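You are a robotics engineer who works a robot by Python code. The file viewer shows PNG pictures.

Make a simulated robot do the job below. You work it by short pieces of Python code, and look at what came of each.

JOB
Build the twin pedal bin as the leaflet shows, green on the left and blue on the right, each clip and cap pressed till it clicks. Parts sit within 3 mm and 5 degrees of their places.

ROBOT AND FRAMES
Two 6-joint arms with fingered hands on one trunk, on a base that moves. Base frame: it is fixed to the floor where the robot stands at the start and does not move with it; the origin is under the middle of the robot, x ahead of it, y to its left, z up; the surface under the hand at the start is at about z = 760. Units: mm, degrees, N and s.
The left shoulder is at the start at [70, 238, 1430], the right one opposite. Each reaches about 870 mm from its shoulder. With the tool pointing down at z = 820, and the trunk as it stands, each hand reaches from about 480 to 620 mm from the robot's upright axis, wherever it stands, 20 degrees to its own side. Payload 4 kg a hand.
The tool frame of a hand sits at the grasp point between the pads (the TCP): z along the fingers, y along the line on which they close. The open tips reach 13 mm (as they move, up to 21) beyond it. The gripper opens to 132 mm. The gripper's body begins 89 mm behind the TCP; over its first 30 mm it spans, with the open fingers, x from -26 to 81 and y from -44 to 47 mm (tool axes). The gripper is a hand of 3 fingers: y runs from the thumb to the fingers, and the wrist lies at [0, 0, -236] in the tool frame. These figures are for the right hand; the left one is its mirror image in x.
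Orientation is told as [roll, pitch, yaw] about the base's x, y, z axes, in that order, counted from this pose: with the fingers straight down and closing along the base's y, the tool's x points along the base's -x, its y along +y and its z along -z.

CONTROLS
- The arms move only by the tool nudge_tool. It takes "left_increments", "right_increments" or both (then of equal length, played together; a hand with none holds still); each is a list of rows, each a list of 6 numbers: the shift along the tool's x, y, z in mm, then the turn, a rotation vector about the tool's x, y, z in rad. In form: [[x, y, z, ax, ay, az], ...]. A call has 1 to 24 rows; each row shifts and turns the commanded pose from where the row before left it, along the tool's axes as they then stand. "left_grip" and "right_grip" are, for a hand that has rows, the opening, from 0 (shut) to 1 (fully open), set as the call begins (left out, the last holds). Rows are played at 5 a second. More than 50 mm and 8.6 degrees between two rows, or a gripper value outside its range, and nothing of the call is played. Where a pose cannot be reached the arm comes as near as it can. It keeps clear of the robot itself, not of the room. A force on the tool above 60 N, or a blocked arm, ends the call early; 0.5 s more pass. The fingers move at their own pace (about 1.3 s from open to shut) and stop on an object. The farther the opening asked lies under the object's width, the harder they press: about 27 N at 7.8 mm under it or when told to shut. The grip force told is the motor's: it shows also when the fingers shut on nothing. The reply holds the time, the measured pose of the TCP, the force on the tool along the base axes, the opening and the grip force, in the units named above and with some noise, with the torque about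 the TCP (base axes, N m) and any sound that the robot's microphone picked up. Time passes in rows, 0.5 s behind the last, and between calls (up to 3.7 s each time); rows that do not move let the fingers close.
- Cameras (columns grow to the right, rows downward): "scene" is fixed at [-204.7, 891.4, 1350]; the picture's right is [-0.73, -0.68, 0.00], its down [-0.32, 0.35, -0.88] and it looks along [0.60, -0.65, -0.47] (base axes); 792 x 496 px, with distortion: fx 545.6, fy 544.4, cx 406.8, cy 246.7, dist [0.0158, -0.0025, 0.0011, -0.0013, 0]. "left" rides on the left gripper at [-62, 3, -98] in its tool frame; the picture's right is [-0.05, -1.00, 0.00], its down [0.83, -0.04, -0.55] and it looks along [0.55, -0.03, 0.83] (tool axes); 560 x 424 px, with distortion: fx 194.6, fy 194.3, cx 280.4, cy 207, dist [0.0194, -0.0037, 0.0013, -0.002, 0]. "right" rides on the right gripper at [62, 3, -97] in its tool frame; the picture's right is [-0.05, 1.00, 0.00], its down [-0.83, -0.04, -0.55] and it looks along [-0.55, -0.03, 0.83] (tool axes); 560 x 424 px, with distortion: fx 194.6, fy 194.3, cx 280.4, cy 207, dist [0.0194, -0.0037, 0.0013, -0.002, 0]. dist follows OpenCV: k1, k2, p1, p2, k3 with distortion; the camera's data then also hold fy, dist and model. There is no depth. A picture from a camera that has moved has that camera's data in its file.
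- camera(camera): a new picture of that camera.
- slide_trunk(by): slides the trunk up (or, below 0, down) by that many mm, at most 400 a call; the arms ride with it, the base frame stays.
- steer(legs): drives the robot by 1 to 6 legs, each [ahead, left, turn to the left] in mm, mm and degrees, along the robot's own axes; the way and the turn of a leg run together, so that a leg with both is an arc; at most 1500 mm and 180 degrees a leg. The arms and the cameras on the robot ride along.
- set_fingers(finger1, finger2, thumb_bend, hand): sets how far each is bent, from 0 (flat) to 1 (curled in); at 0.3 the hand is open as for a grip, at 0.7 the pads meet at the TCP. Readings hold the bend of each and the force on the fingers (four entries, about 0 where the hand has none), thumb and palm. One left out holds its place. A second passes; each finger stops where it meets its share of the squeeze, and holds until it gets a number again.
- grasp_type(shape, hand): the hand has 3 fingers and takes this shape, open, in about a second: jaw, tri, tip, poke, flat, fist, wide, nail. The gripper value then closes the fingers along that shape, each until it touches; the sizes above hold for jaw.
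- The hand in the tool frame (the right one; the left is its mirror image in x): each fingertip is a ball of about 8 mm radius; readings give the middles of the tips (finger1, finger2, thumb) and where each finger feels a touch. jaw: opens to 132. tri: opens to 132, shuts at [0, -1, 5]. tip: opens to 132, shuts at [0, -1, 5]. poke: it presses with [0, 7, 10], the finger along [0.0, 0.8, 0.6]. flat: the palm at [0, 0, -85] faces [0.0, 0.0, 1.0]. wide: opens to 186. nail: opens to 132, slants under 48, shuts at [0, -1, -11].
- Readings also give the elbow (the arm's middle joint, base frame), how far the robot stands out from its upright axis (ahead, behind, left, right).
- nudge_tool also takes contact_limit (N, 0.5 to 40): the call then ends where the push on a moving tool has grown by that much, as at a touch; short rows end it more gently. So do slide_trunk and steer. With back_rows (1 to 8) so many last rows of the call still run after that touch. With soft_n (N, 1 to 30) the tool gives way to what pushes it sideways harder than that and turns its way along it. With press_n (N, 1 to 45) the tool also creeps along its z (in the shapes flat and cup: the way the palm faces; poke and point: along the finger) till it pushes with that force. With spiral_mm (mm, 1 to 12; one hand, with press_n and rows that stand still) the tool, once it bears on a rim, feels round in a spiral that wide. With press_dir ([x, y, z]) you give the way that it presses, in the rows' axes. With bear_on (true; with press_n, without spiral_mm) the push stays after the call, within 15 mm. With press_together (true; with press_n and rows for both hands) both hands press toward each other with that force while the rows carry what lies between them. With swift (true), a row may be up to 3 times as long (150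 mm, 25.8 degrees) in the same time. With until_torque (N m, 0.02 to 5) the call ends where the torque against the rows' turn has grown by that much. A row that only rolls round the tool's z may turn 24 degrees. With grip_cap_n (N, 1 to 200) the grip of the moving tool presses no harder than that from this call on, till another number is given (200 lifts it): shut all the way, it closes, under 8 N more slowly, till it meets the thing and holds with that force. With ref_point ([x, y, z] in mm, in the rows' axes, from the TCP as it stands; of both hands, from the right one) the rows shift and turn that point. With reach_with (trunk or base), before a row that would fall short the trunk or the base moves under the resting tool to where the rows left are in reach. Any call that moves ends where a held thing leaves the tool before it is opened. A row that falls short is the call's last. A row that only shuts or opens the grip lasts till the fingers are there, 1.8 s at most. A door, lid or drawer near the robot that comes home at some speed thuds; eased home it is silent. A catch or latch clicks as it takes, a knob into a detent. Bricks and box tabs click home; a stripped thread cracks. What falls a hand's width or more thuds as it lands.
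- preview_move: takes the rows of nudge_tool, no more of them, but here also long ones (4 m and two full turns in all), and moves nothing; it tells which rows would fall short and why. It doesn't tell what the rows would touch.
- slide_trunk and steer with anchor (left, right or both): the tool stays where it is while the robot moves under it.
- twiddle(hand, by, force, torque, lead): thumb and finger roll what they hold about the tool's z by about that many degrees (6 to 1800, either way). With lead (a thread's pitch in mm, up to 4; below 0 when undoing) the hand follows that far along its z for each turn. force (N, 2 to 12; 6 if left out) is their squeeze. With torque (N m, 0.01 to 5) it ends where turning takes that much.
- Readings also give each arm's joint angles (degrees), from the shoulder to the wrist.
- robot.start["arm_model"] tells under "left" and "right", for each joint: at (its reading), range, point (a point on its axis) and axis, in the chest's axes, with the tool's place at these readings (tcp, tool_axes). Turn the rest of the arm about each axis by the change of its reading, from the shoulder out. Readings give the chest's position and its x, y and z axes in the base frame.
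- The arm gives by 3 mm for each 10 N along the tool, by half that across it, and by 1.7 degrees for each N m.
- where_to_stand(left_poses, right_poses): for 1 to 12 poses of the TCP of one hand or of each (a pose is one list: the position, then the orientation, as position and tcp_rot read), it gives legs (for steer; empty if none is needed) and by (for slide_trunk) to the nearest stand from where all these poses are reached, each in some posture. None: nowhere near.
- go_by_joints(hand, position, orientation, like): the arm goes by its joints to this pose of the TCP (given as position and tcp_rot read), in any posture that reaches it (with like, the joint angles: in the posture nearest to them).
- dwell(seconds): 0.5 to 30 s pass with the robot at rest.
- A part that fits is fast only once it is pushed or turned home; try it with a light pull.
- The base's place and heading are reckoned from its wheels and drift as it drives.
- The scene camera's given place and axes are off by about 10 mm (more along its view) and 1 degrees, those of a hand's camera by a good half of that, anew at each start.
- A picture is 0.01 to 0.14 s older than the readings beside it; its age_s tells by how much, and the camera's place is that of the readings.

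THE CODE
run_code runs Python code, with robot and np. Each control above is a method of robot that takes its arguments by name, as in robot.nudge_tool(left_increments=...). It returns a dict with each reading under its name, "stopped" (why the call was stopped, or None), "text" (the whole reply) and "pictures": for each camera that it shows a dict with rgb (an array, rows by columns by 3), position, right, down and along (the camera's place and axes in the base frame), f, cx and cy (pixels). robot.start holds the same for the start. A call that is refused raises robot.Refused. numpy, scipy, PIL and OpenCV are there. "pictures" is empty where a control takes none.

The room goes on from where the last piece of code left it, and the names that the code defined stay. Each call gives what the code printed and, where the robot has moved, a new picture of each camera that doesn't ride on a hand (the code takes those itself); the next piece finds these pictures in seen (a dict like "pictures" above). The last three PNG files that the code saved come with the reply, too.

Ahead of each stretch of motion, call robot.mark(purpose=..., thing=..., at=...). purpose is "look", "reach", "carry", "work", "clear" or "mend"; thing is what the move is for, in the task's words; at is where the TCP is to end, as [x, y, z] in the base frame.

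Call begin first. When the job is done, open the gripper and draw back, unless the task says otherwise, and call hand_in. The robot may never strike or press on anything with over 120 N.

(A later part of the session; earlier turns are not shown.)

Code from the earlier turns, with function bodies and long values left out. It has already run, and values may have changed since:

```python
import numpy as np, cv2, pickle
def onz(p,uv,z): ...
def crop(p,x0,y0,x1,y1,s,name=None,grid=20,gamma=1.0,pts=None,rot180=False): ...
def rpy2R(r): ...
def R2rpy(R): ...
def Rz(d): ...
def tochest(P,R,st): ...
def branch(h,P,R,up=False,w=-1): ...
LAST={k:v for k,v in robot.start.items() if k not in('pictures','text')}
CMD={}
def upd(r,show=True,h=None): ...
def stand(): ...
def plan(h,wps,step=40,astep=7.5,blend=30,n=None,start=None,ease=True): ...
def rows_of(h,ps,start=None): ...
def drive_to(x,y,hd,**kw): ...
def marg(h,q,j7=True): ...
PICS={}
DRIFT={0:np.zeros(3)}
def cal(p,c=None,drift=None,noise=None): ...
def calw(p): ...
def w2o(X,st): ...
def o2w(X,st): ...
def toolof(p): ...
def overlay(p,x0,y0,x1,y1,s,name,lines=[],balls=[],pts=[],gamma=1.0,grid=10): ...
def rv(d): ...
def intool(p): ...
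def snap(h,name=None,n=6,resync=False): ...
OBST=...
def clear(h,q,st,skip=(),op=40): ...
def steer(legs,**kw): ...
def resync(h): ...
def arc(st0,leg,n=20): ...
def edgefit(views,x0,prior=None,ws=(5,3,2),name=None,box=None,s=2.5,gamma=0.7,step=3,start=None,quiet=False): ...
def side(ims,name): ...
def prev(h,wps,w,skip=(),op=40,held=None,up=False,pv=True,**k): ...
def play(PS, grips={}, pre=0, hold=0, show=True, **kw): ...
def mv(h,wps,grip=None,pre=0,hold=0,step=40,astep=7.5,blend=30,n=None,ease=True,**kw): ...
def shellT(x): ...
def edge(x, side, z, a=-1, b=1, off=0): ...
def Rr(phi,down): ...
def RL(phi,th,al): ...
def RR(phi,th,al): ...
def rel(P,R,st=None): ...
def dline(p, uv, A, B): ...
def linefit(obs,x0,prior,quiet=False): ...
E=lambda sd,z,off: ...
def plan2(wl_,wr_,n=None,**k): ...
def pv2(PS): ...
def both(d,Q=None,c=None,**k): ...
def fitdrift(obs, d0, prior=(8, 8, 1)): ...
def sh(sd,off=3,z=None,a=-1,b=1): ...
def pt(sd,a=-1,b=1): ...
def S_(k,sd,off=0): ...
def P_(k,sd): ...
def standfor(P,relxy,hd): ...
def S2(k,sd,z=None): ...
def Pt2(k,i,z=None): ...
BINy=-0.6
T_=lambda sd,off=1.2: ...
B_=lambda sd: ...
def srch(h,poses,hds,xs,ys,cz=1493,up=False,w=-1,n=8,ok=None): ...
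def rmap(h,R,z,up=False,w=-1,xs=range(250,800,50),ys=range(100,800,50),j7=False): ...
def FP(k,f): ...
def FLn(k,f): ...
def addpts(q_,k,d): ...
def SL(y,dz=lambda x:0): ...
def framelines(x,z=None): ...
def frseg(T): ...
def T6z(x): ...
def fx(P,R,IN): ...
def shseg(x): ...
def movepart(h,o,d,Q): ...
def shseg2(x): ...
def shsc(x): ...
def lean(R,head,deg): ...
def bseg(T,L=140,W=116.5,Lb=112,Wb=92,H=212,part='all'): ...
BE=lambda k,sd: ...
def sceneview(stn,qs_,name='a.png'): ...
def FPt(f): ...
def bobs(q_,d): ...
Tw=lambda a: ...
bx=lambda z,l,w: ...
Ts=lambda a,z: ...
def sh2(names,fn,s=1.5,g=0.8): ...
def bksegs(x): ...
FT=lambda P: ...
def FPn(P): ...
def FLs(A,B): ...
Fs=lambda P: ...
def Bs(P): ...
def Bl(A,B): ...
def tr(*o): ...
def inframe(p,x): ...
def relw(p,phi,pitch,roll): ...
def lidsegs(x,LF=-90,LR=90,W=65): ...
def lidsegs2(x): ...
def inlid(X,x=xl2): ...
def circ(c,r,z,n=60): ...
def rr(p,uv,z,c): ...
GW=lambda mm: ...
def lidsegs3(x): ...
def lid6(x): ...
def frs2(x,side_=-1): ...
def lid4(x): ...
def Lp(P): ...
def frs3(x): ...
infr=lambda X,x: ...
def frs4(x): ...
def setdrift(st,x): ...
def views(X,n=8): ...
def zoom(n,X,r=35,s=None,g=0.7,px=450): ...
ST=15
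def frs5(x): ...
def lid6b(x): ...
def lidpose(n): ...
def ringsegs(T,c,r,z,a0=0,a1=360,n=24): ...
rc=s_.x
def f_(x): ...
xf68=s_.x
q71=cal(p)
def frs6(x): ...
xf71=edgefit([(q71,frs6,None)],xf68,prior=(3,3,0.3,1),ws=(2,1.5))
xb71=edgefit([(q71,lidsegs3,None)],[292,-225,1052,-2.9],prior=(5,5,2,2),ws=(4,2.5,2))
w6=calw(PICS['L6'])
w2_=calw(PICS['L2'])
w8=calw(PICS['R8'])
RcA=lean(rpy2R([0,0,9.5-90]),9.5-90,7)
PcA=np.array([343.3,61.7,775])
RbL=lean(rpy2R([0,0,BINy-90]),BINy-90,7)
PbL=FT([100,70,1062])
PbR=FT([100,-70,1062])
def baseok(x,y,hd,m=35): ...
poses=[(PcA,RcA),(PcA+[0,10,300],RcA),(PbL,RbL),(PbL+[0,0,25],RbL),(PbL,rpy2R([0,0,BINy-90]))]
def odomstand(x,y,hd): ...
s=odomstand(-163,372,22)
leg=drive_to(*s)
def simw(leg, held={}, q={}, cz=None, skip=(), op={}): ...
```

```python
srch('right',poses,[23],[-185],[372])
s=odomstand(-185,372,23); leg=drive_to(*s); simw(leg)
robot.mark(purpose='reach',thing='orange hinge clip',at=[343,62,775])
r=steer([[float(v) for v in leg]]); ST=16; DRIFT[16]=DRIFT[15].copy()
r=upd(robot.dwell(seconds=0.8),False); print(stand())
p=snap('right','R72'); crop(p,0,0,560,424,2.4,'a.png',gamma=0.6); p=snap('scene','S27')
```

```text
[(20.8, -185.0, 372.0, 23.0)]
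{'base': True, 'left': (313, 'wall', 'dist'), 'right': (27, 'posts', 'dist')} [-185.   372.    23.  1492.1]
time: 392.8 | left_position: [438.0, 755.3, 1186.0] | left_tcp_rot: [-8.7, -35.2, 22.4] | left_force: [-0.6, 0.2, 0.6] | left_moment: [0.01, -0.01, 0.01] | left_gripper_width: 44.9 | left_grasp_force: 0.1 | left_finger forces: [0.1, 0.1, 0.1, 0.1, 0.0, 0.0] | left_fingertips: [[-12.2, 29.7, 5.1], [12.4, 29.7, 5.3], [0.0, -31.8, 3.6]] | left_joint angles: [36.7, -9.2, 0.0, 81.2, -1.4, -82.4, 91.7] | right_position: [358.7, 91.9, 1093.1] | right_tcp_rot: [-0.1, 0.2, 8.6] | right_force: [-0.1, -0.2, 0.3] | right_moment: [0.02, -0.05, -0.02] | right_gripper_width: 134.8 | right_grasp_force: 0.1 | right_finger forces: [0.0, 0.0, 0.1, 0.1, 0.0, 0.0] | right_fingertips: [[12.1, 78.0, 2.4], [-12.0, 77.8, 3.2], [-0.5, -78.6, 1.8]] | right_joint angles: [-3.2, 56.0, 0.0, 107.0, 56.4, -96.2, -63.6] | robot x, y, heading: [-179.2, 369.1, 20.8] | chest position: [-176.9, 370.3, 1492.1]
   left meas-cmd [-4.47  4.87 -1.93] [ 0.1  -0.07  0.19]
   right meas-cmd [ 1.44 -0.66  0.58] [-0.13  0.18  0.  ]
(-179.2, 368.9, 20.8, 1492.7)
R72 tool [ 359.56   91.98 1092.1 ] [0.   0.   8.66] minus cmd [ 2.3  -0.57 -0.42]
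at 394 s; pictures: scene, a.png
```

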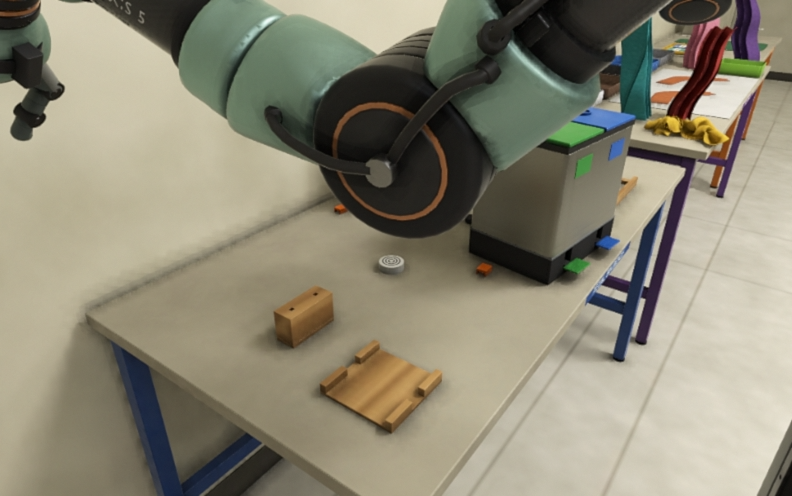

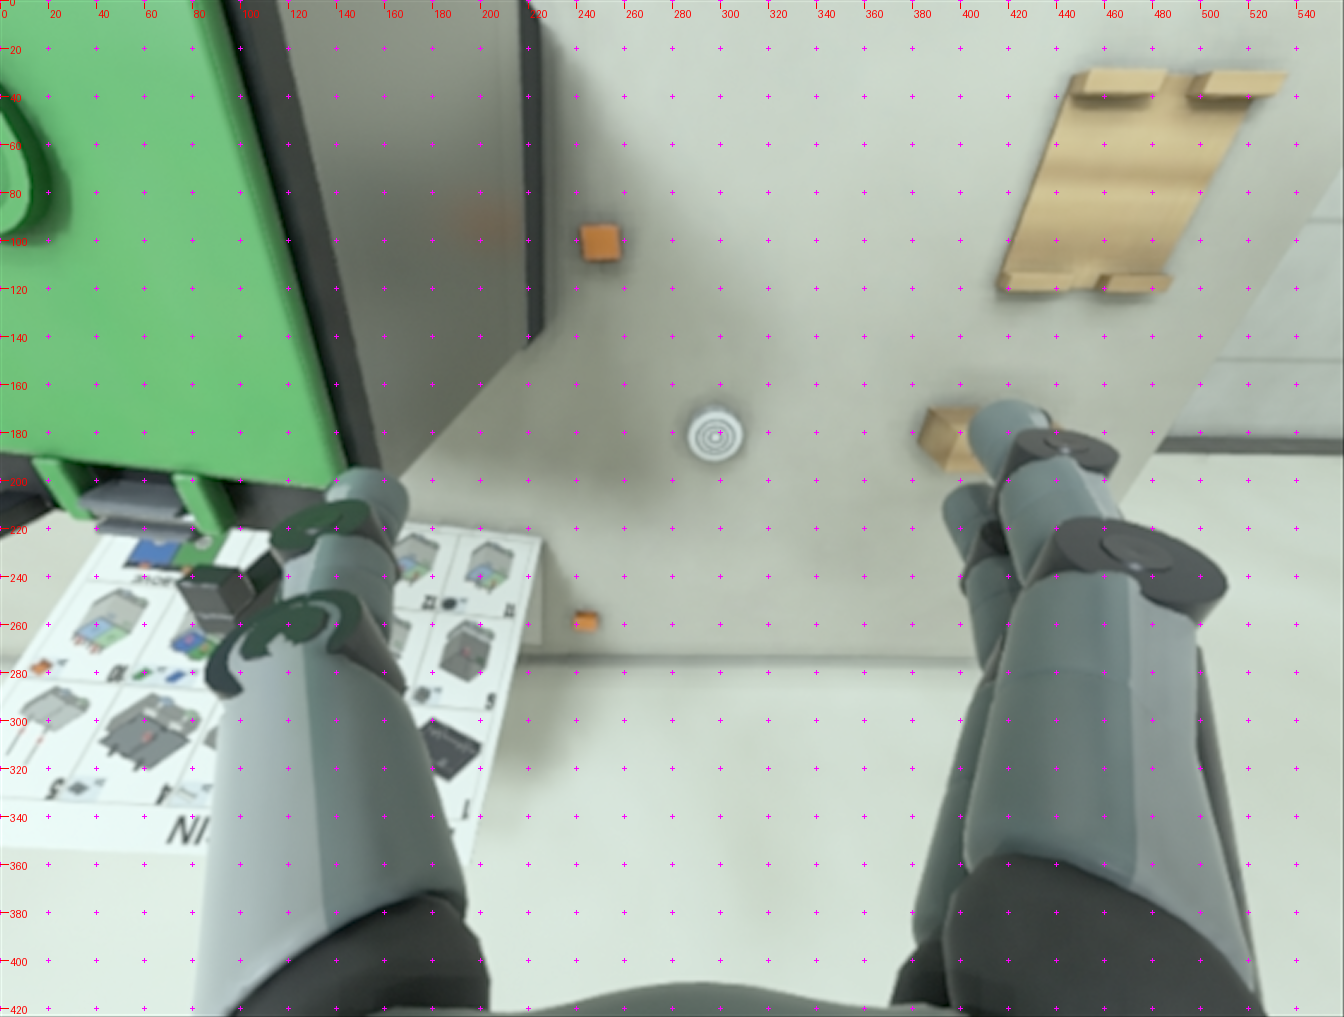

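```python
q72=cal(PICS['R72'])
o72=[(q72,FLs([-20,136.8,7.4],[55,136.8,7.4]),[(88,0),(128,150)]),(q72,FLs([82.1,10,7.4],[82.1,130,7.4]),[(5,189),(125,202)]),(q72,FPn([107.2,55,12.5]),[(40,218.5)]),(q72,FLs([-20,140,-10],[55,140,-10]),[(115,0),(157,185)])]
xf72=linefit(o72,[304.3,-155.4,-2.92,1045.5],(15,15,0.5,1)); setdrift(16,xf72)
cA=onz(q72,(250.3,101.3),775); print(cA,o2w(cA,ST),o2w(onz(q72,(297.7,182),778),ST),o2w(onz(q72,(244,258.5),775),ST))
def wstand():
    s=stand(); p=o2w([s[0],s[1],0],ST); return (p[0],p[1],s[2]+DRIFT[ST][2],s[3])
def prevw(h,wps,w=-1,skip=(),op=40,up=False,pv=True,every=1,**k):
    ps=plan(h,wps,**k)
    for i,(P,R) in enumerate(ps):
        qq=branch(h,*tochest(P,R,stand()),up,w)
        if qq is None: print(P.round(0),'none'); continue
        if i%every==0 or i==len(ps)-1: print(P.round(0),qq.round(0),round(marg(h,qq)),clear(h,qq,wstand(),skip,op=op(i) if callable(op) else op))
    if pv: print(len(ps),robot.preview_move(**{h+'_increments':rows_of(h,ps)[:24]})['text'][:100])
resync('right'); ya=9.5-DRIFT[ST][2]; Rc=lean(rpy2R([0,0,ya-90]),ya-90,7)
Pc=np.array([cA[0],cA[1],775.5]); P,R=CMD['right']
W=[(P+[-3,3,-30],Rz(-15)@R),(Pc-Rc[:,2]*130+[0,6,0],Rc),(Pc-Rc[:,2]*32,Rc)]
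prevw('right',W,op=lambda i:max(36,135-20*i),step=40)
```

```text
fit [ 304.03 -151.03   -3.61 1045.91] +- [0.52 0.61 0.2  0.76] res [-1.3, 0.4, 1.8, -0.0, 0.3, 1.1, 0.8, -0.6]
[11.49 24.53  3.01]
[338.15  32.4  775.  ] [341.35  57.67 775.  ] [490.89 178.35 778.  ] [774.78  66.7  775.  ]
[ 359.   91. 1085.] [ -3.  53.   0. 105.  54. -97. -62.] 18 (37, 'posts', 'dist')
[ 357.   92. 1071.] [ -3.  51.   0. 104.  52. -96. -56.] 19 (36, 'bin', 'dist')
[ 355.   91. 1056.] [ -4.  49.   0. 103.  49. -95. -50.] 20 (34, 'bin', 'dist')
[ 354.   88. 1041.] [ -5.  48.   0. 102.  47. -93. -44.] 22 (38, 'bin', 'dist')
[ 352.   85. 1027.] [ -6.  47.   0. 101.  45. -92. -37.] 23 (35, 'bin', 'knuckle')
[ 350.   81. 1012.] [ -6.  45.   0. 100.  42. -91. -31.] 24 (34, 'bin', 'knuckle')
[348.  77. 997.] [ -7.  43.   0.  98.  40. -89. -25.] 26 (33, 'bin', 'knuckle')
[346.  74. 983.] [ -7.  42.   0.  97.  38. -88. -20.] 27 (34, 'bin', 'knuckle')
[344.  70. 968.] [ -7.  40.   0.  95.  35. -87. -14.] 28 (36, 'bin', 'knuckle')
[343.  66. 953.] [ -7.  38.   0.  92.  33. -85.  -8.] 30 (39, 'bin', 'knuckle')
[341.  63. 939.] [ -7.  37.   0.  90.  31. -84.  -2.] 31 (41, 'bin', 'knuckle')
[339.  59. 924.] [ -6.  35.   0.  87.  29. -82.   4.] 33 (42, 'bin', 'hand')
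[337.  54. 902.] [ -5.  33.   0.  83.  27. -80.   9.] 35 (38, 'bin', 'hand')
[337.  47. 864.] [ -3.  30.   0.  74.  24. -74.   8.] 41 (32, 'bin', 'hand')
[337.  40. 826.] [  1.  27.   0.  63.  22. -67.   4.] 41 (25, 'bin', 'hand')
[338.  36. 807.] [  3.  26.   0.  56.  21. -63.   2.] 34 (21, 'bin', 'hand')
16 every row is in reach
right fingertips at the last pose, as now bent (base frame): [[414.0, 56.0, 80
at 394 s; pictures: scene
```

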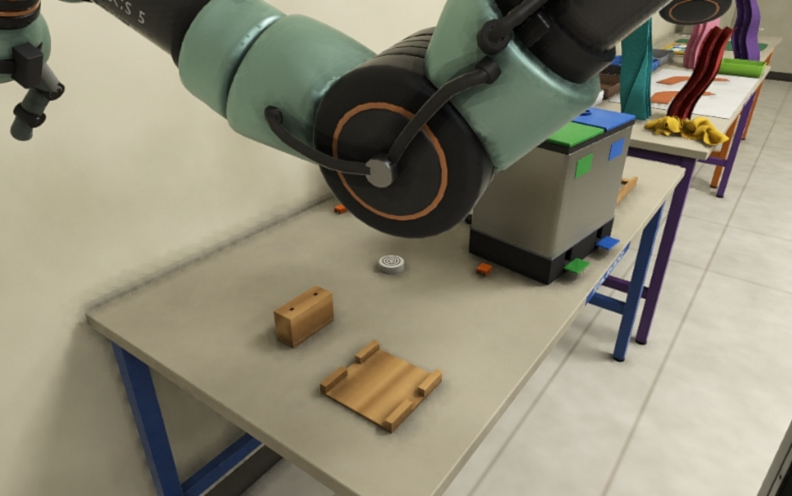

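```python
r=mv('right',W,grip=GW(36),step=40,hold=1,grip_cap_n=200)
print(r['right_fingertips'])
p=snap('right','R73'); q73=cal(p); crop(p,0,0,560,424,2,'a.png',gamma=0.7); crop(p,235,135,330,230,10,'b.png',5,gamma=0.8)
```

```text
right t 397.9 pos [339.7  37.  808. ] err [2.   0.72 0.74] [0.1 0.2 0.1] F [0.2, -0.1, -0.1] M [-0.02, 0.02, -0.01] w 36.5 ff [0.0, 0.0, 0.1, 0.0, 0.1, 0.0] q [3.1, 26.3, 0.0, 57.1, 21.9, -63.8, 2.0] 
[[11.9, 25.7, 5.0], [-12.2, 24.7, 5.2], [-0.1, -27.9, 3.5]]
R73 tool [340.05  37.41 807.19] [ -0.13  -6.99 -83.48] minus cmd [ 2.34  1.13 -0.07]
at 398 s; pictures: scene, a.png, b.png
```

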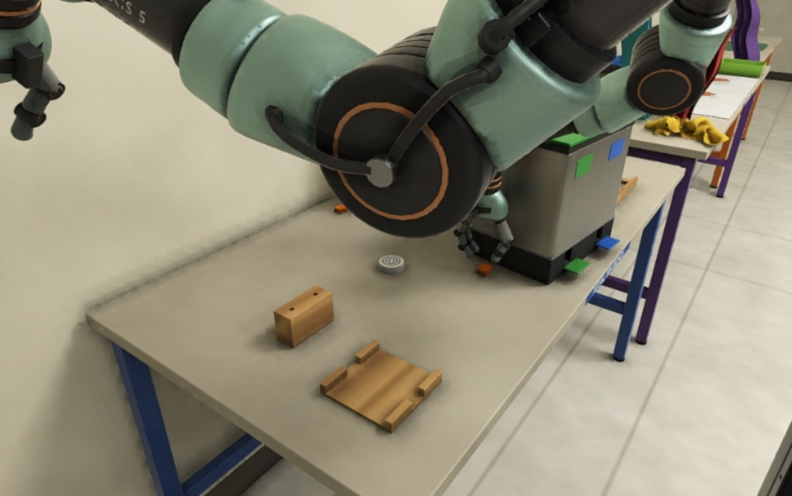

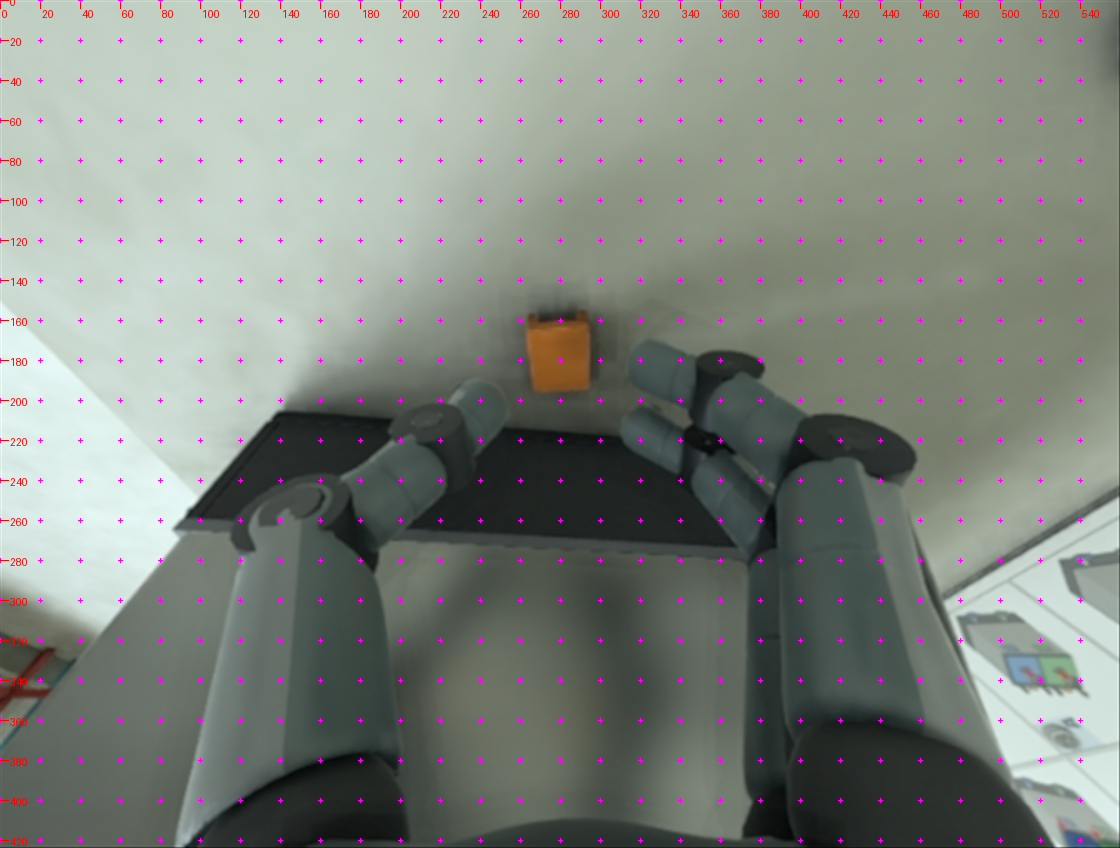

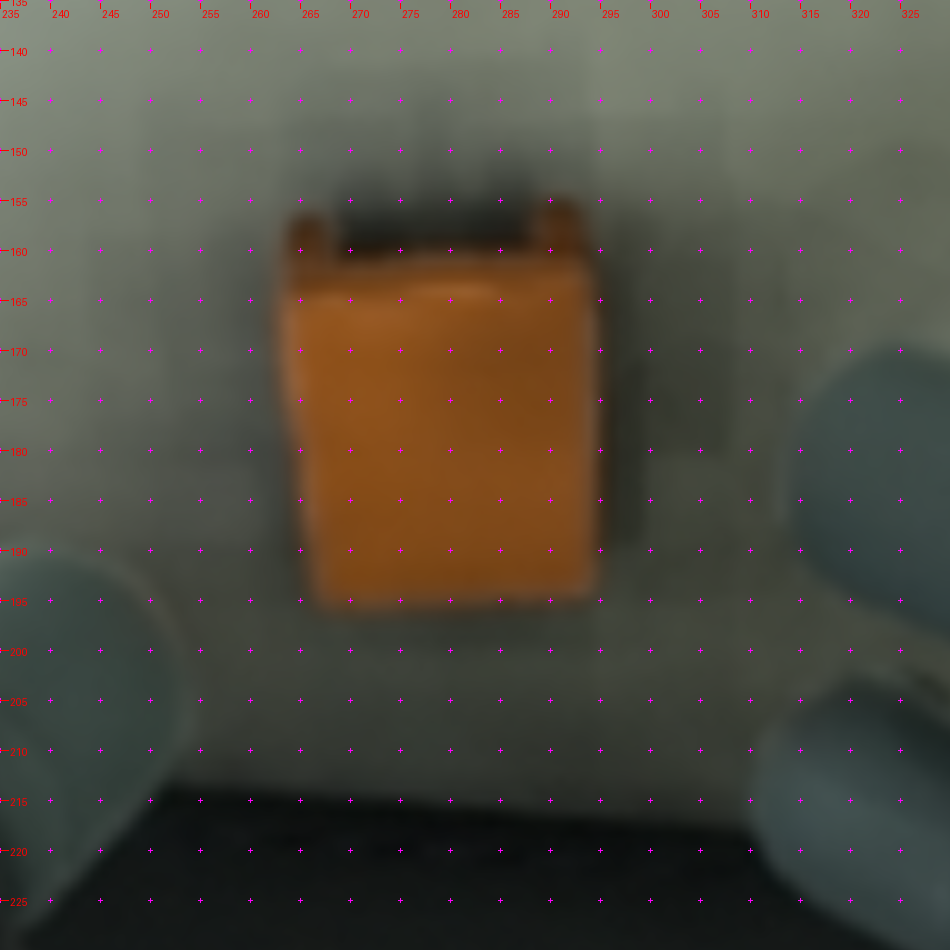

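```python
def CP(sx,sy,top): return lambda x:Rz(x[2])@np.array([sx*x[3]/2,sy*x[4]/2,x[5]*top])+[x[0],x[1],760]
oc=[(q73,CP(-1,1,1),[(262.7,164.7)]),(q73,CP(1,1,1),[(294.5,163.3)]),(q73,CP(1,-1,1),[(294.8,194.7)]),(q73,CP(-1,-1,1),[(266.3,196.2)]),(q73,CP(-1,1,0),[(263.3,156.2)]),(q73,CP(1,1,0),[(293.6,154.6)])]
xc=linefit(oc,[338,32,6.5,22,28,14],(9,9,9,3,3,5))
print(onz(q73,(268.5,157),760)-onz(q73,(288,156),760))
Pm,Rm=toolof(PICS['R73']); print(Rm.T@(np.array([xc[0],xc[1],760+xc[5]])-Pm), np.array(PICS['R73']['tips']))
```

```text
fit [338.78  33.34   6.55  22.64  27.77  13.43] +- [0.16 0.42 0.55 0.32 0.53 0.72] res [-0.3, 0.1, 0.1, -0.1, -0.0, 0.1, 0.1, -0.1, 0.3, -0.0, -0.1, 0.1]
[-14.7   -1.71   0.  ]
[ 0.24 -1.64 33.99] [[ 11.9  25.7   5. ]
 [-12.2  24.7   5.2]
 [ -0.1 -27.9   3.5]]
at 398 s; pictures: none, as the robot has not moved
```

```python
P,R=CMD['right']; Rn=lean(rpy2R([0,0,xc[2]-90]),xc[2]-90,6)@rv([-0.8,0,0]); print('thumb/finger heights',(Rn@np.array([[12,19,5],[-12,19,5],[0,-20,4]]).T)[2])
Rcmd=Rn@Rm.T@R
Cc=np.array([xc[0],xc[1],770.0]); Pt=Cc-Rn@[0,-0.5,4.7]; d=Pt-Pm; print(Pt,d)
ps=[(P+d*np.array([min(1,f*1.4),f,f]),Rcmd) for f in [0.3,0.6,0.8,0.9,0.96,1.0,1.05]]
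r=play({'right':ps},contact_limit=2.5)
r=upd(robot.dwell(seconds=0.5),False); print(r['right_mean force'],r['right_position'],r.get('right_touch'))
p=snap('right','R74'); t=intool(p); overlay(t,220,150,345,250,8,'a.png',balls=[(c_,8) for c_ in p['tips']],grid=5,gamma=0.6)
```

```text
thumb/finger heights [-5.96 -3.45 -4.26]
[339.16  33.88 774.68] [ -0.89  -3.52 -32.51]
right t 400.5 pos [338.4  31.9 776.8] err [ 1.59 -0.68  3.67] [-0.   0.1 -0. ] F [-2.0, 1.2, 2.4] M [0.01, -0.04, 0.02] w 36.1 ff [1.9, 0.1, 0.1, 0.1, 0.0, 0.0] q [7.5, 24.5, 0.0, 44.6, 22.4, -55.2, -2.4] [[16.4, 25.1, 14.3], None, None]
STOPPED stopped in row 7 (right hand): the force on the tool changed by as much as was asked; the commanded pose now lies on the row's line, as far along as the tool got
[0.13, 0.3, 1.66] [338.0, 31.9, 776.7] [[16.2, 24.7, 13.3], None, None]
R74 tool [337.67  32.54 776.11] [  0.8   -6.18 -83.56] minus cmd [-0.56  0.31 -0.39]
at 401 s; pictures: scene, a.png
```

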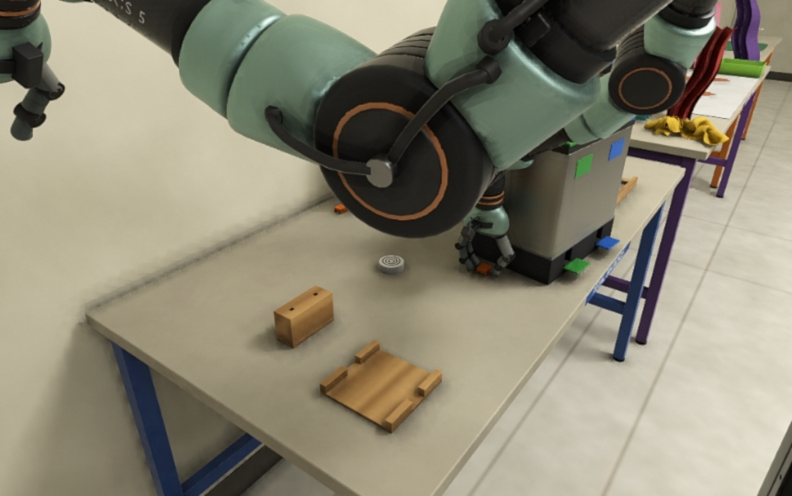

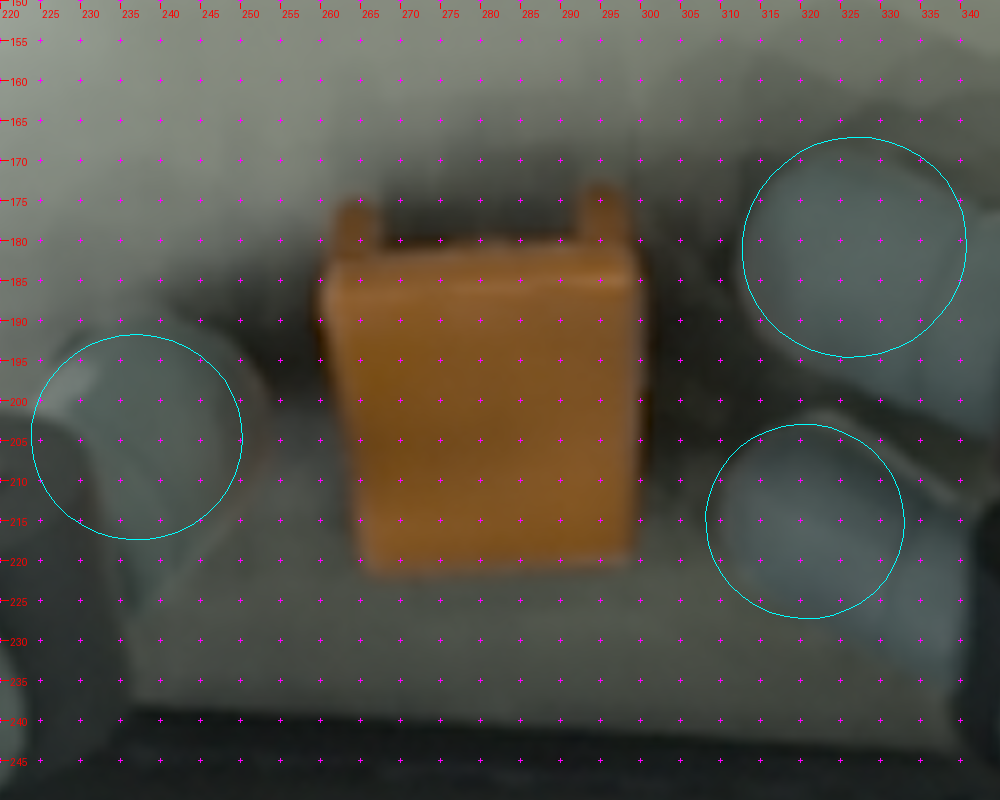

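```python
q74=cal(PICS['R74'])
def CP2(sx,sy,top): return lambda x:Rz(x[2])@np.array([sx*x[3]/2,sy*x[4]/2,x[5]*top])+[x[0],x[1],x[6]]
oc=[(q73,CP2(-1,1,1),[(262.7,164.7)]),(q73,CP2(1,1,1),[(294.5,163.3)]),(q73,CP2(1,-1,1),[(294.8,194.7)]),(q73,CP2(-1,-1,1),[(266.3,196.2)]),(q73,CP2(-1,1,0),[(263.3,156.2)]),(q73,CP2(1,1,0),[(293.6,154.6)])]
oc4=[(q74,CP2(-1,1,1),[(259.7,186.3)]),(q74,CP2(1,1,1),[(300.3,184.3)]),(q74,CP2(1,-1,1),[(299.3,220.7)]),(q74,CP2(-1,-1,1),[(265.2,222.3)]),(q74,CP2(-1,1,0),[(262,174.8)]),(q74,CP2(1,1,0),[(298.3,172.8)])]
xc2=linefit(oc+oc4,[*xc,761],(9,9,9,3,3,5,0.7))
xc4=linefit(oc4,xc2,(9,9,9,0.2,0.2,0.3,1.5))
Pm,Rm=toolof(PICS['R74']); print('clip top centre in tool',Rm.T@(np.array([xc4[0],xc4[1],xc4[6]+xc4[5]])-Pm))
print('tips z - top',(Pm+PICS['R74']['tips']@Rm.T)[:,2]-xc4[6]-xc4[5],'along',((Pm+PICS['R74']['tips']@Rm.T-[xc4[0],xc4[1],0])@Rz(xc4[2]))[:,:2])
print(np.linalg.norm(onz(q74,(267.8,177),xc4[6]+1)-onz(q74,(292.3,176),xc4[6]+1)))
```

```text
fit [337.72  33.37   6.28  22.37  27.64  13.64 761.84] +- [0.19 0.73 0.61 0.38 0.61 0.7  0.86] res [-1.7, 1.4, -1.4, 1.4, -1.5, 1.6, -1.3, 1.3, -1.0, 1.0, -1.5, 1.2, 1.6, -0.6, 1.0, -0.6, 1.1, -1.1, 0.8, -1.0, 0.5, -1.4, 0.7, -1.3]
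fit [337.17  32.84   6.19  22.38  27.69  13.49 762.28] +- [0.15 0.59 0.48 0.17 0.19 0.27 0.85] res [0.6, 0.4, -0.0, 0.4, 0.2, -0.1, -0.1, -0.1, -0.4, -0.4, -0.2, -0.2]
clip top centre in tool [ 0.39 -0.46  0.29]
tips z - top [-5.62 -3.18 -3.51] along [[ 27.17  11.79]
 [ 25.28 -12.9 ]
 [-27.39  -0.99]]
15.035360750580873
at 401 s; pictures: none, as the robot has not moved
```

```python
P,R=CMD['right']
r=play({'right':[(P+[0,0,0.4],R)]},{'right':0},hold=4,grip_cap_n=16)
print(r['right_fingertips'],r['right_grasp_force']); p=snap('right','R75')
assert r['right_grasp_force']>10 and r['right_gripper_width']>15
P,R=CMD['right']; robot.mark(purpose='carry',thing='orange hinge clip',at=list(map(float,PbL)))
r=play({'right':[(P-R[:,2]*d,R) for d in [3,8,14]]},hold=1); p=snap('right','R76')
side([crop(PICS[n],230,155,335,240,9,None,5,0.6) for n in ('R75','R76')],'a.png')
```

```text
right t 402.8 pos [337.4  32.4 774.7] err [-0.83  0.17 -2.2 ] [-0.   0.1 -0.1] F [0.48, -0.04, 1.27] M [0.03, -0.02, 0.01] w 18.9 ff [7.2, 8.3, 0.0, 0.0, 15.2, 0.0] q [7.3, 24.5, 0.0, 44.9, 22.2, -55.3, -2.3] [[12.5, 10.8, 5.0], [-10.7, 10.2, 4.9], [0.5, -12.6, 4.2]]
[[11.9, 16.1, 4.8], [-11.6, 14.1, 5.2], [-0.2, -18.4, 4.5]] 15.8
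R75 tool [337.79  33.31 775.85] [  0.67  -6.12 -83.52] minus cmd [-0.44  1.08 -1.05]
right t 403.8 pos [336.9  33.6 790.5] err [-0.97 -0.08 -0.32] [-0.2  0.1 -0.1] F [0.8, 0.5, 0.7] M [0.04, 0.01, 0.0] w 18.9 ff [7.0, 8.2, 0.1, 0.0, 15.3, 0.0] q [4.5, 25.5, 0.0, 51.4, 22.7, -58.9, -0.2] [[12.8, 11.4, 5.0], [-10.9, 9.4, 5.2], [0.1, -11.6, 3.2]]
R76 tool [338.02  35.36 790.21] [  0.81  -6.09 -83.6 ] minus cmd [ 0.16  1.68 -0.61]
at 404 s; pictures: scene, a.png
```

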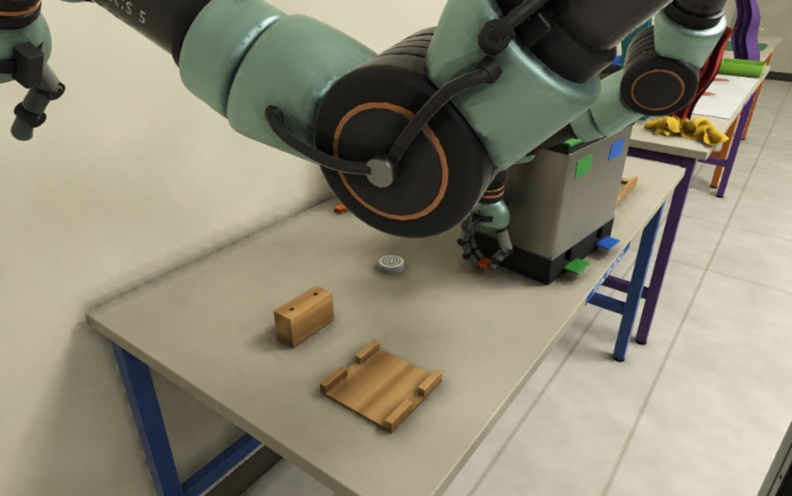

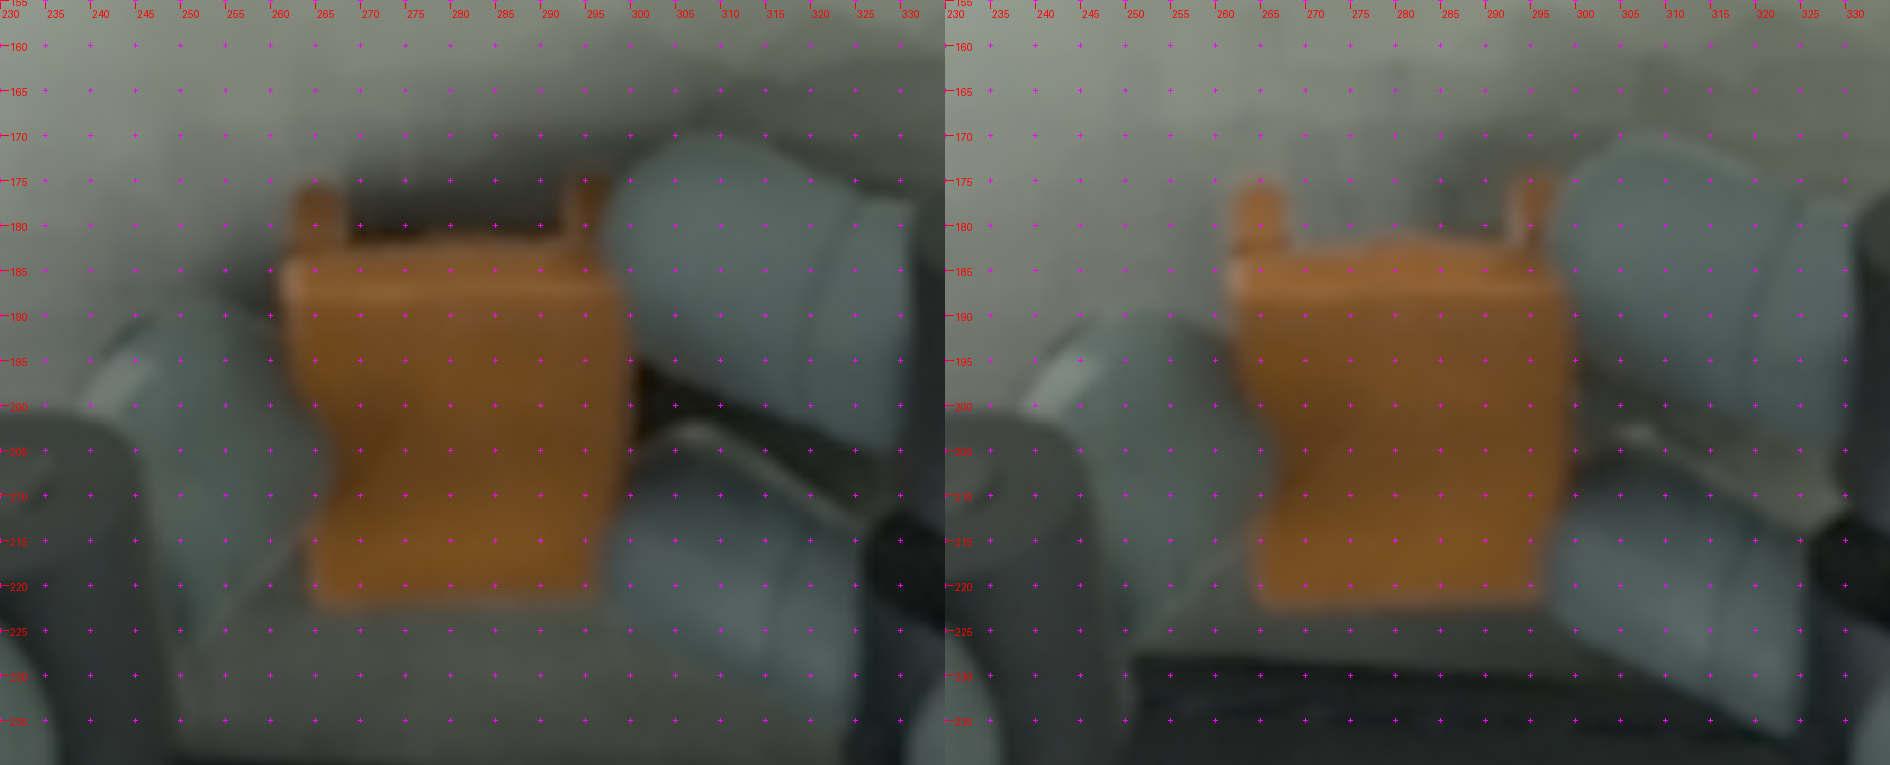

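```python
CW,CL,CH=22.4,27.7,13.6
def C6(P): return lambda x:T6z(x)(P)
def C6l(A,B): return lambda x:(T6z(x)(A),T6z(x)(B))
def clipobs(q,d):
    m=dict(tFL=C6([-CW/2,CL/2,0]),tFR=C6([-CW/2,-CL/2,0]),fF=C6([-CW/2+1.8,CL/2,-CH]),fB=C6([CW/2-1.8,CL/2,-CH]),eL=C6l([-9,CL/2,0],[9,CL/2,0]),eR=C6l([-9,-CL/2,0],[9,-CL/2,0]),eB=C6l([CW/2,-9,0],[CW/2,9,0]))
    return [(q,m[k],v) for k,v in d.items()]
q76=cal(PICS['R76']); Pm,Rm=toolof(PICS['R76']); c0=Pm+Rm@[0.4,-0.5,0.3]
d76=dict(tFL=[(261,187.5)],tFR=[(264.2,222.5)],fF=[(265,175.2)],fB=[(295.6,174.2)],eL=[(268,187.5),(294,187)],eR=[(268,222.4),(293,222.2)],eB=[(300.3,200)])
x76=linefit(clipobs(q76,d76),[*c0,0,0,4],(2,2,1,1.5,3,5))
CIN=Rm.T@(x76[:3]-Pm); CRT=Rm.T@(rv([x76[3],x76[4],0])@Rz(x76[5])); print(CIN)
def cliptool(c,yaw,CIN=None,CRT=None):
    CIN=globals()['CIN'] if CIN is None else CIN; CRT=globals()['CRT'] if CRT is None else CRT
    R=Rz(yaw)@CRT.T; return np.array(c,float)-R@CIN,R
resync('right')
FO=lambda P,x=None:FPn(P)(xf72 if x is None else x)
Pt,Rt=cliptool(FO([100,70,13.5+7+CH]),xf72[2]); print(Pt,R2rpy(Rt))
P,R=CMD['right']
W=[(P-R[:,2]*120,R),(FO([20,195,25]),Rt),(FO([28,110,45]),Rt),(FO([58,70,42]),Rt),(Pt,Rt)]
prevw('right',W,op=20,step=40,blend=35)
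```

```text
fit [337.52  34.76 789.9    0.6    0.23   4.13] +- [0.16 0.45 0.61 0.73 1.16 0.8 ] res [0.0, 0.1, 0.0, 0.2, 0.1, -0.3, 0.1, 0.1, 0.1, 0.1, -0.2, 0.2, 0.3]
[-0.51 -0.58  0.36]
[ 408.82  -86.92 1080.32] [  0.97  -6.72 -91.36]
[337.  36. 809.] [  2.  26.   0.  57.  23. -63.   2.] 35 (18, 'bin', 'wrist')
[336.  40. 846.] [ -2.  29.   0.  69.  25. -70.   6.] 45 (23, 'bin', 'hand')
[335.  44. 883.] [ -6.  33.   0.  79.  27. -75.  10.] 40 (27, 'bin', 'hand')
[335.  46. 920.] [ -8.  37.   0.  87.  31. -80.  14.] 35 (29, 'bin', 'hand')
[335.  46. 957.] [-10.  42.   0.  93.  35. -84.  20.] 31 (31, 'bin', 'hand')
[335.  45. 994.] [-11.  47.   0.  99.  40. -87.  26.] 28 (38, 'bin', 'dist')
[ 336.   44. 1031.] [-12.  54.   0. 104.  47. -89.  32.] 26 (36, 'bin', 'dist')
[ 336.   33. 1066.] [-16.  65.   0. 107.  56. -86.  38.] 29 (37, 'bin', 'dist')
[ 338.   -1. 1081.] none
[ 342.  -37. 1088.] none
[ 359.  -69. 1089.] none
[ 391.  -86. 1084.] [-15.  76.   0.  86.  70. -76.  20.] 39 (-4, 'posts', 'dist')
[ 409.  -87. 1080.] [ -4.  67.   0.  81.  61. -83.  14.] 32 (4, 'posts', 'dist')
13 right hand would fall short: row 9, 10, 11 (row 9: the arm can't take that pose from this posture; s
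at 404 s; pictures: scene
```

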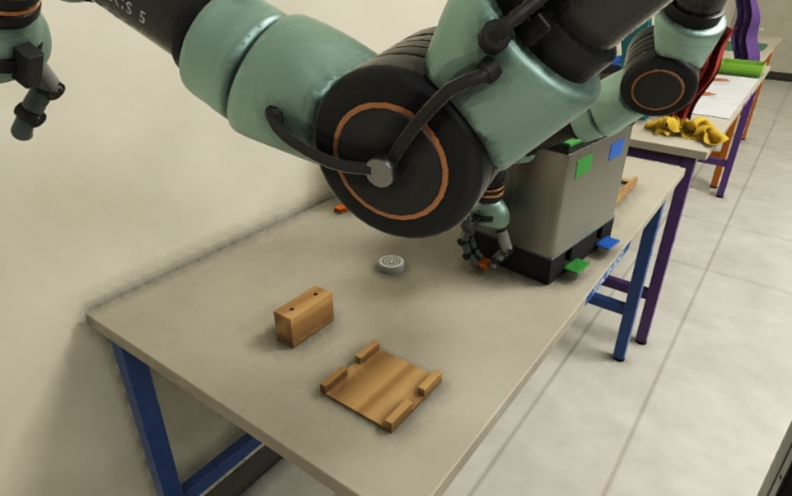

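```python
OBST.pop('posts')
for i,y in enumerate([118,22,-22,-118]):
    c=FT([100,y,0]); OBST['post%d'%i]=((c[0],c[1]),BINy,22,11,1040,1092)
W=[(P-R[:,2]*100,R),(FO([95,200,0]),Rt),(FO([108,175,68]),Rt),(FO([106,120,72]),Rt),(FO([101,76,68]),Rt),(Pt,Rt)]
prevw('right',W,op=20,step=36,blend=25)
```

```text
[337.  36. 808.] [  2.  26.   0.  57.  23. -63.   2.] 35 (18, 'bin', 'wrist')
[336.  40. 844.] [ -2.  29.   0.  69.  25. -69.   6.] 46 (23, 'bin', 'hand')
[336.  44. 880.] [ -5.  32.   0.  78.  27. -75.   9.] 40 (27, 'bin', 'hand')
[347.  45. 914.] [ -5.  35.   0.  83.  30. -80.  13.] 35 (29, 'bin', 'hand')
[363.  44. 946.] [ -3.  38.   0.  86.  32. -84.  15.] 31 (29, 'bin', 'hand')
[378.  44. 978.] [ -1.  41.   0.  87.  34. -89.  17.] 26 (39, 'bin', 'hand')
[ 394.   43. 1011.] [  3.  43.   0.  88.  36. -93.  19.] 22 (39, 'bin', 'dist')
[ 409.   41. 1043.] [  6.  45.   0.  89.  38. -97.  20.] 18 (39, 'bin', 'dist')
[ 417.   31. 1077.] [   8.   49.    0.   90.   42. -100.   21.] 15 (48, 'post0', 'dist')
[ 421.   14. 1108.] [   8.   54.    0.   91.   47. -101.   22.] 14 (46, 'post0', 'dist')
[ 419.  -20. 1117.] [  5.  61.   0.  89.  54. -96.  21.] 19 (34, 'post0', 'dist')
[ 414.  -56. 1116.] [ -1.  68.   0.  87.  61. -89.  19.] 26 (32, 'post0', 'dist')
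[ 409.  -84. 1098.] [ -5.  70.   0.  83.  64. -84.  16.] 31 (25, 'post0', 'dist')
[ 409.  -87. 1080.] [ -4.  67.   0.  81.  61. -83.  14.] 32 (20, 'post0', 'dist')
14 every row is in reach
right fingertips at the last pose, as now bent (base frame): [[423.0, -77.0, 1
at 404 s; pictures: scene
```

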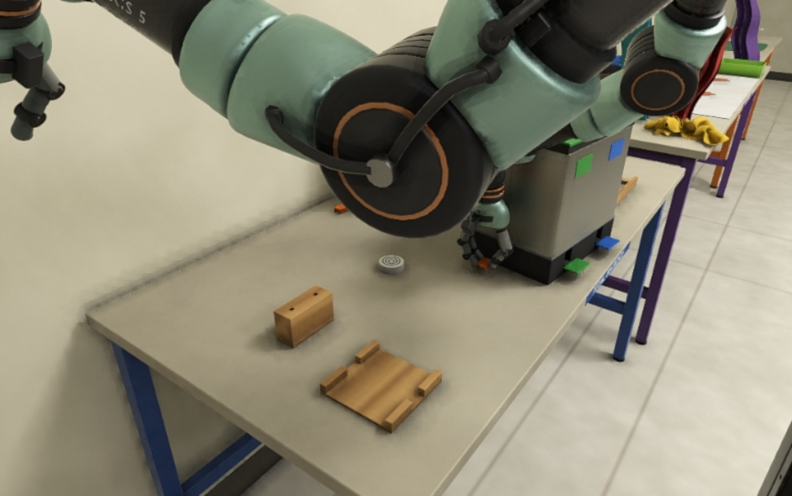

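```python
W=[(P-R[:,2]*100,R),(FO([95,200,0]),Rt),(FO([108,175,72]),Rt),(FO([106,120,77]),Rt),(FO([101,72,74]),Rt),(Pt+[0,0,22],Rt)]
ps=plan('right',W,step=34,blend=18)+[(Pt+[0,0,10],Rt),(Pt,Rt)]
print([infr(p_[0],xf72).round().tolist() for p_ in ps[-8:]])
r=play({'right':ps},hold=2)
p=snap('right','R77'); q77=cal(p); crop(p,0,0,560,424,2,'a.png',gamma=0.6); crop(p,230,135,335,240,9,'b.png',5,0.5)
```

```text
[[102.0, 187.0, 38.0], [107.0, 173.0, 67.0], [107.0, 141.0, 75.0], [105.0, 108.0, 76.0], [101.0, 77.0, 70.0], [101.0, 71.0, 56.0], [101.0, 71.0, 44.0], [101.0, 71.0, 34.0]]
right t 408.4 pos [ 408.8  -88.2 1080.7] err [-0.02 -1.28  0.38] [ 0.2 -0.2  0.3] F [0.05, -0.16, -0.16] M [0.02, 0.01, 0.01] w 18.9 ff [6.8, 8.3, 0.0, 0.0, 15.0, 0.0] q [-6.9, 69.8, 0.0, 82.1, 64.1, -80.7, 15.4] [[12.4, 11.3, 4.9], [-10.4, 10.4, 5.2], [0.9, -11.6, 4.4]]
R77 tool [ 409.02  -87.74 1080.7 ] [  1.33  -6.65 -91.13] minus cmd [ 0.2  -0.82  0.38]
at 408 s; pictures: scene, a.png, b.png
```

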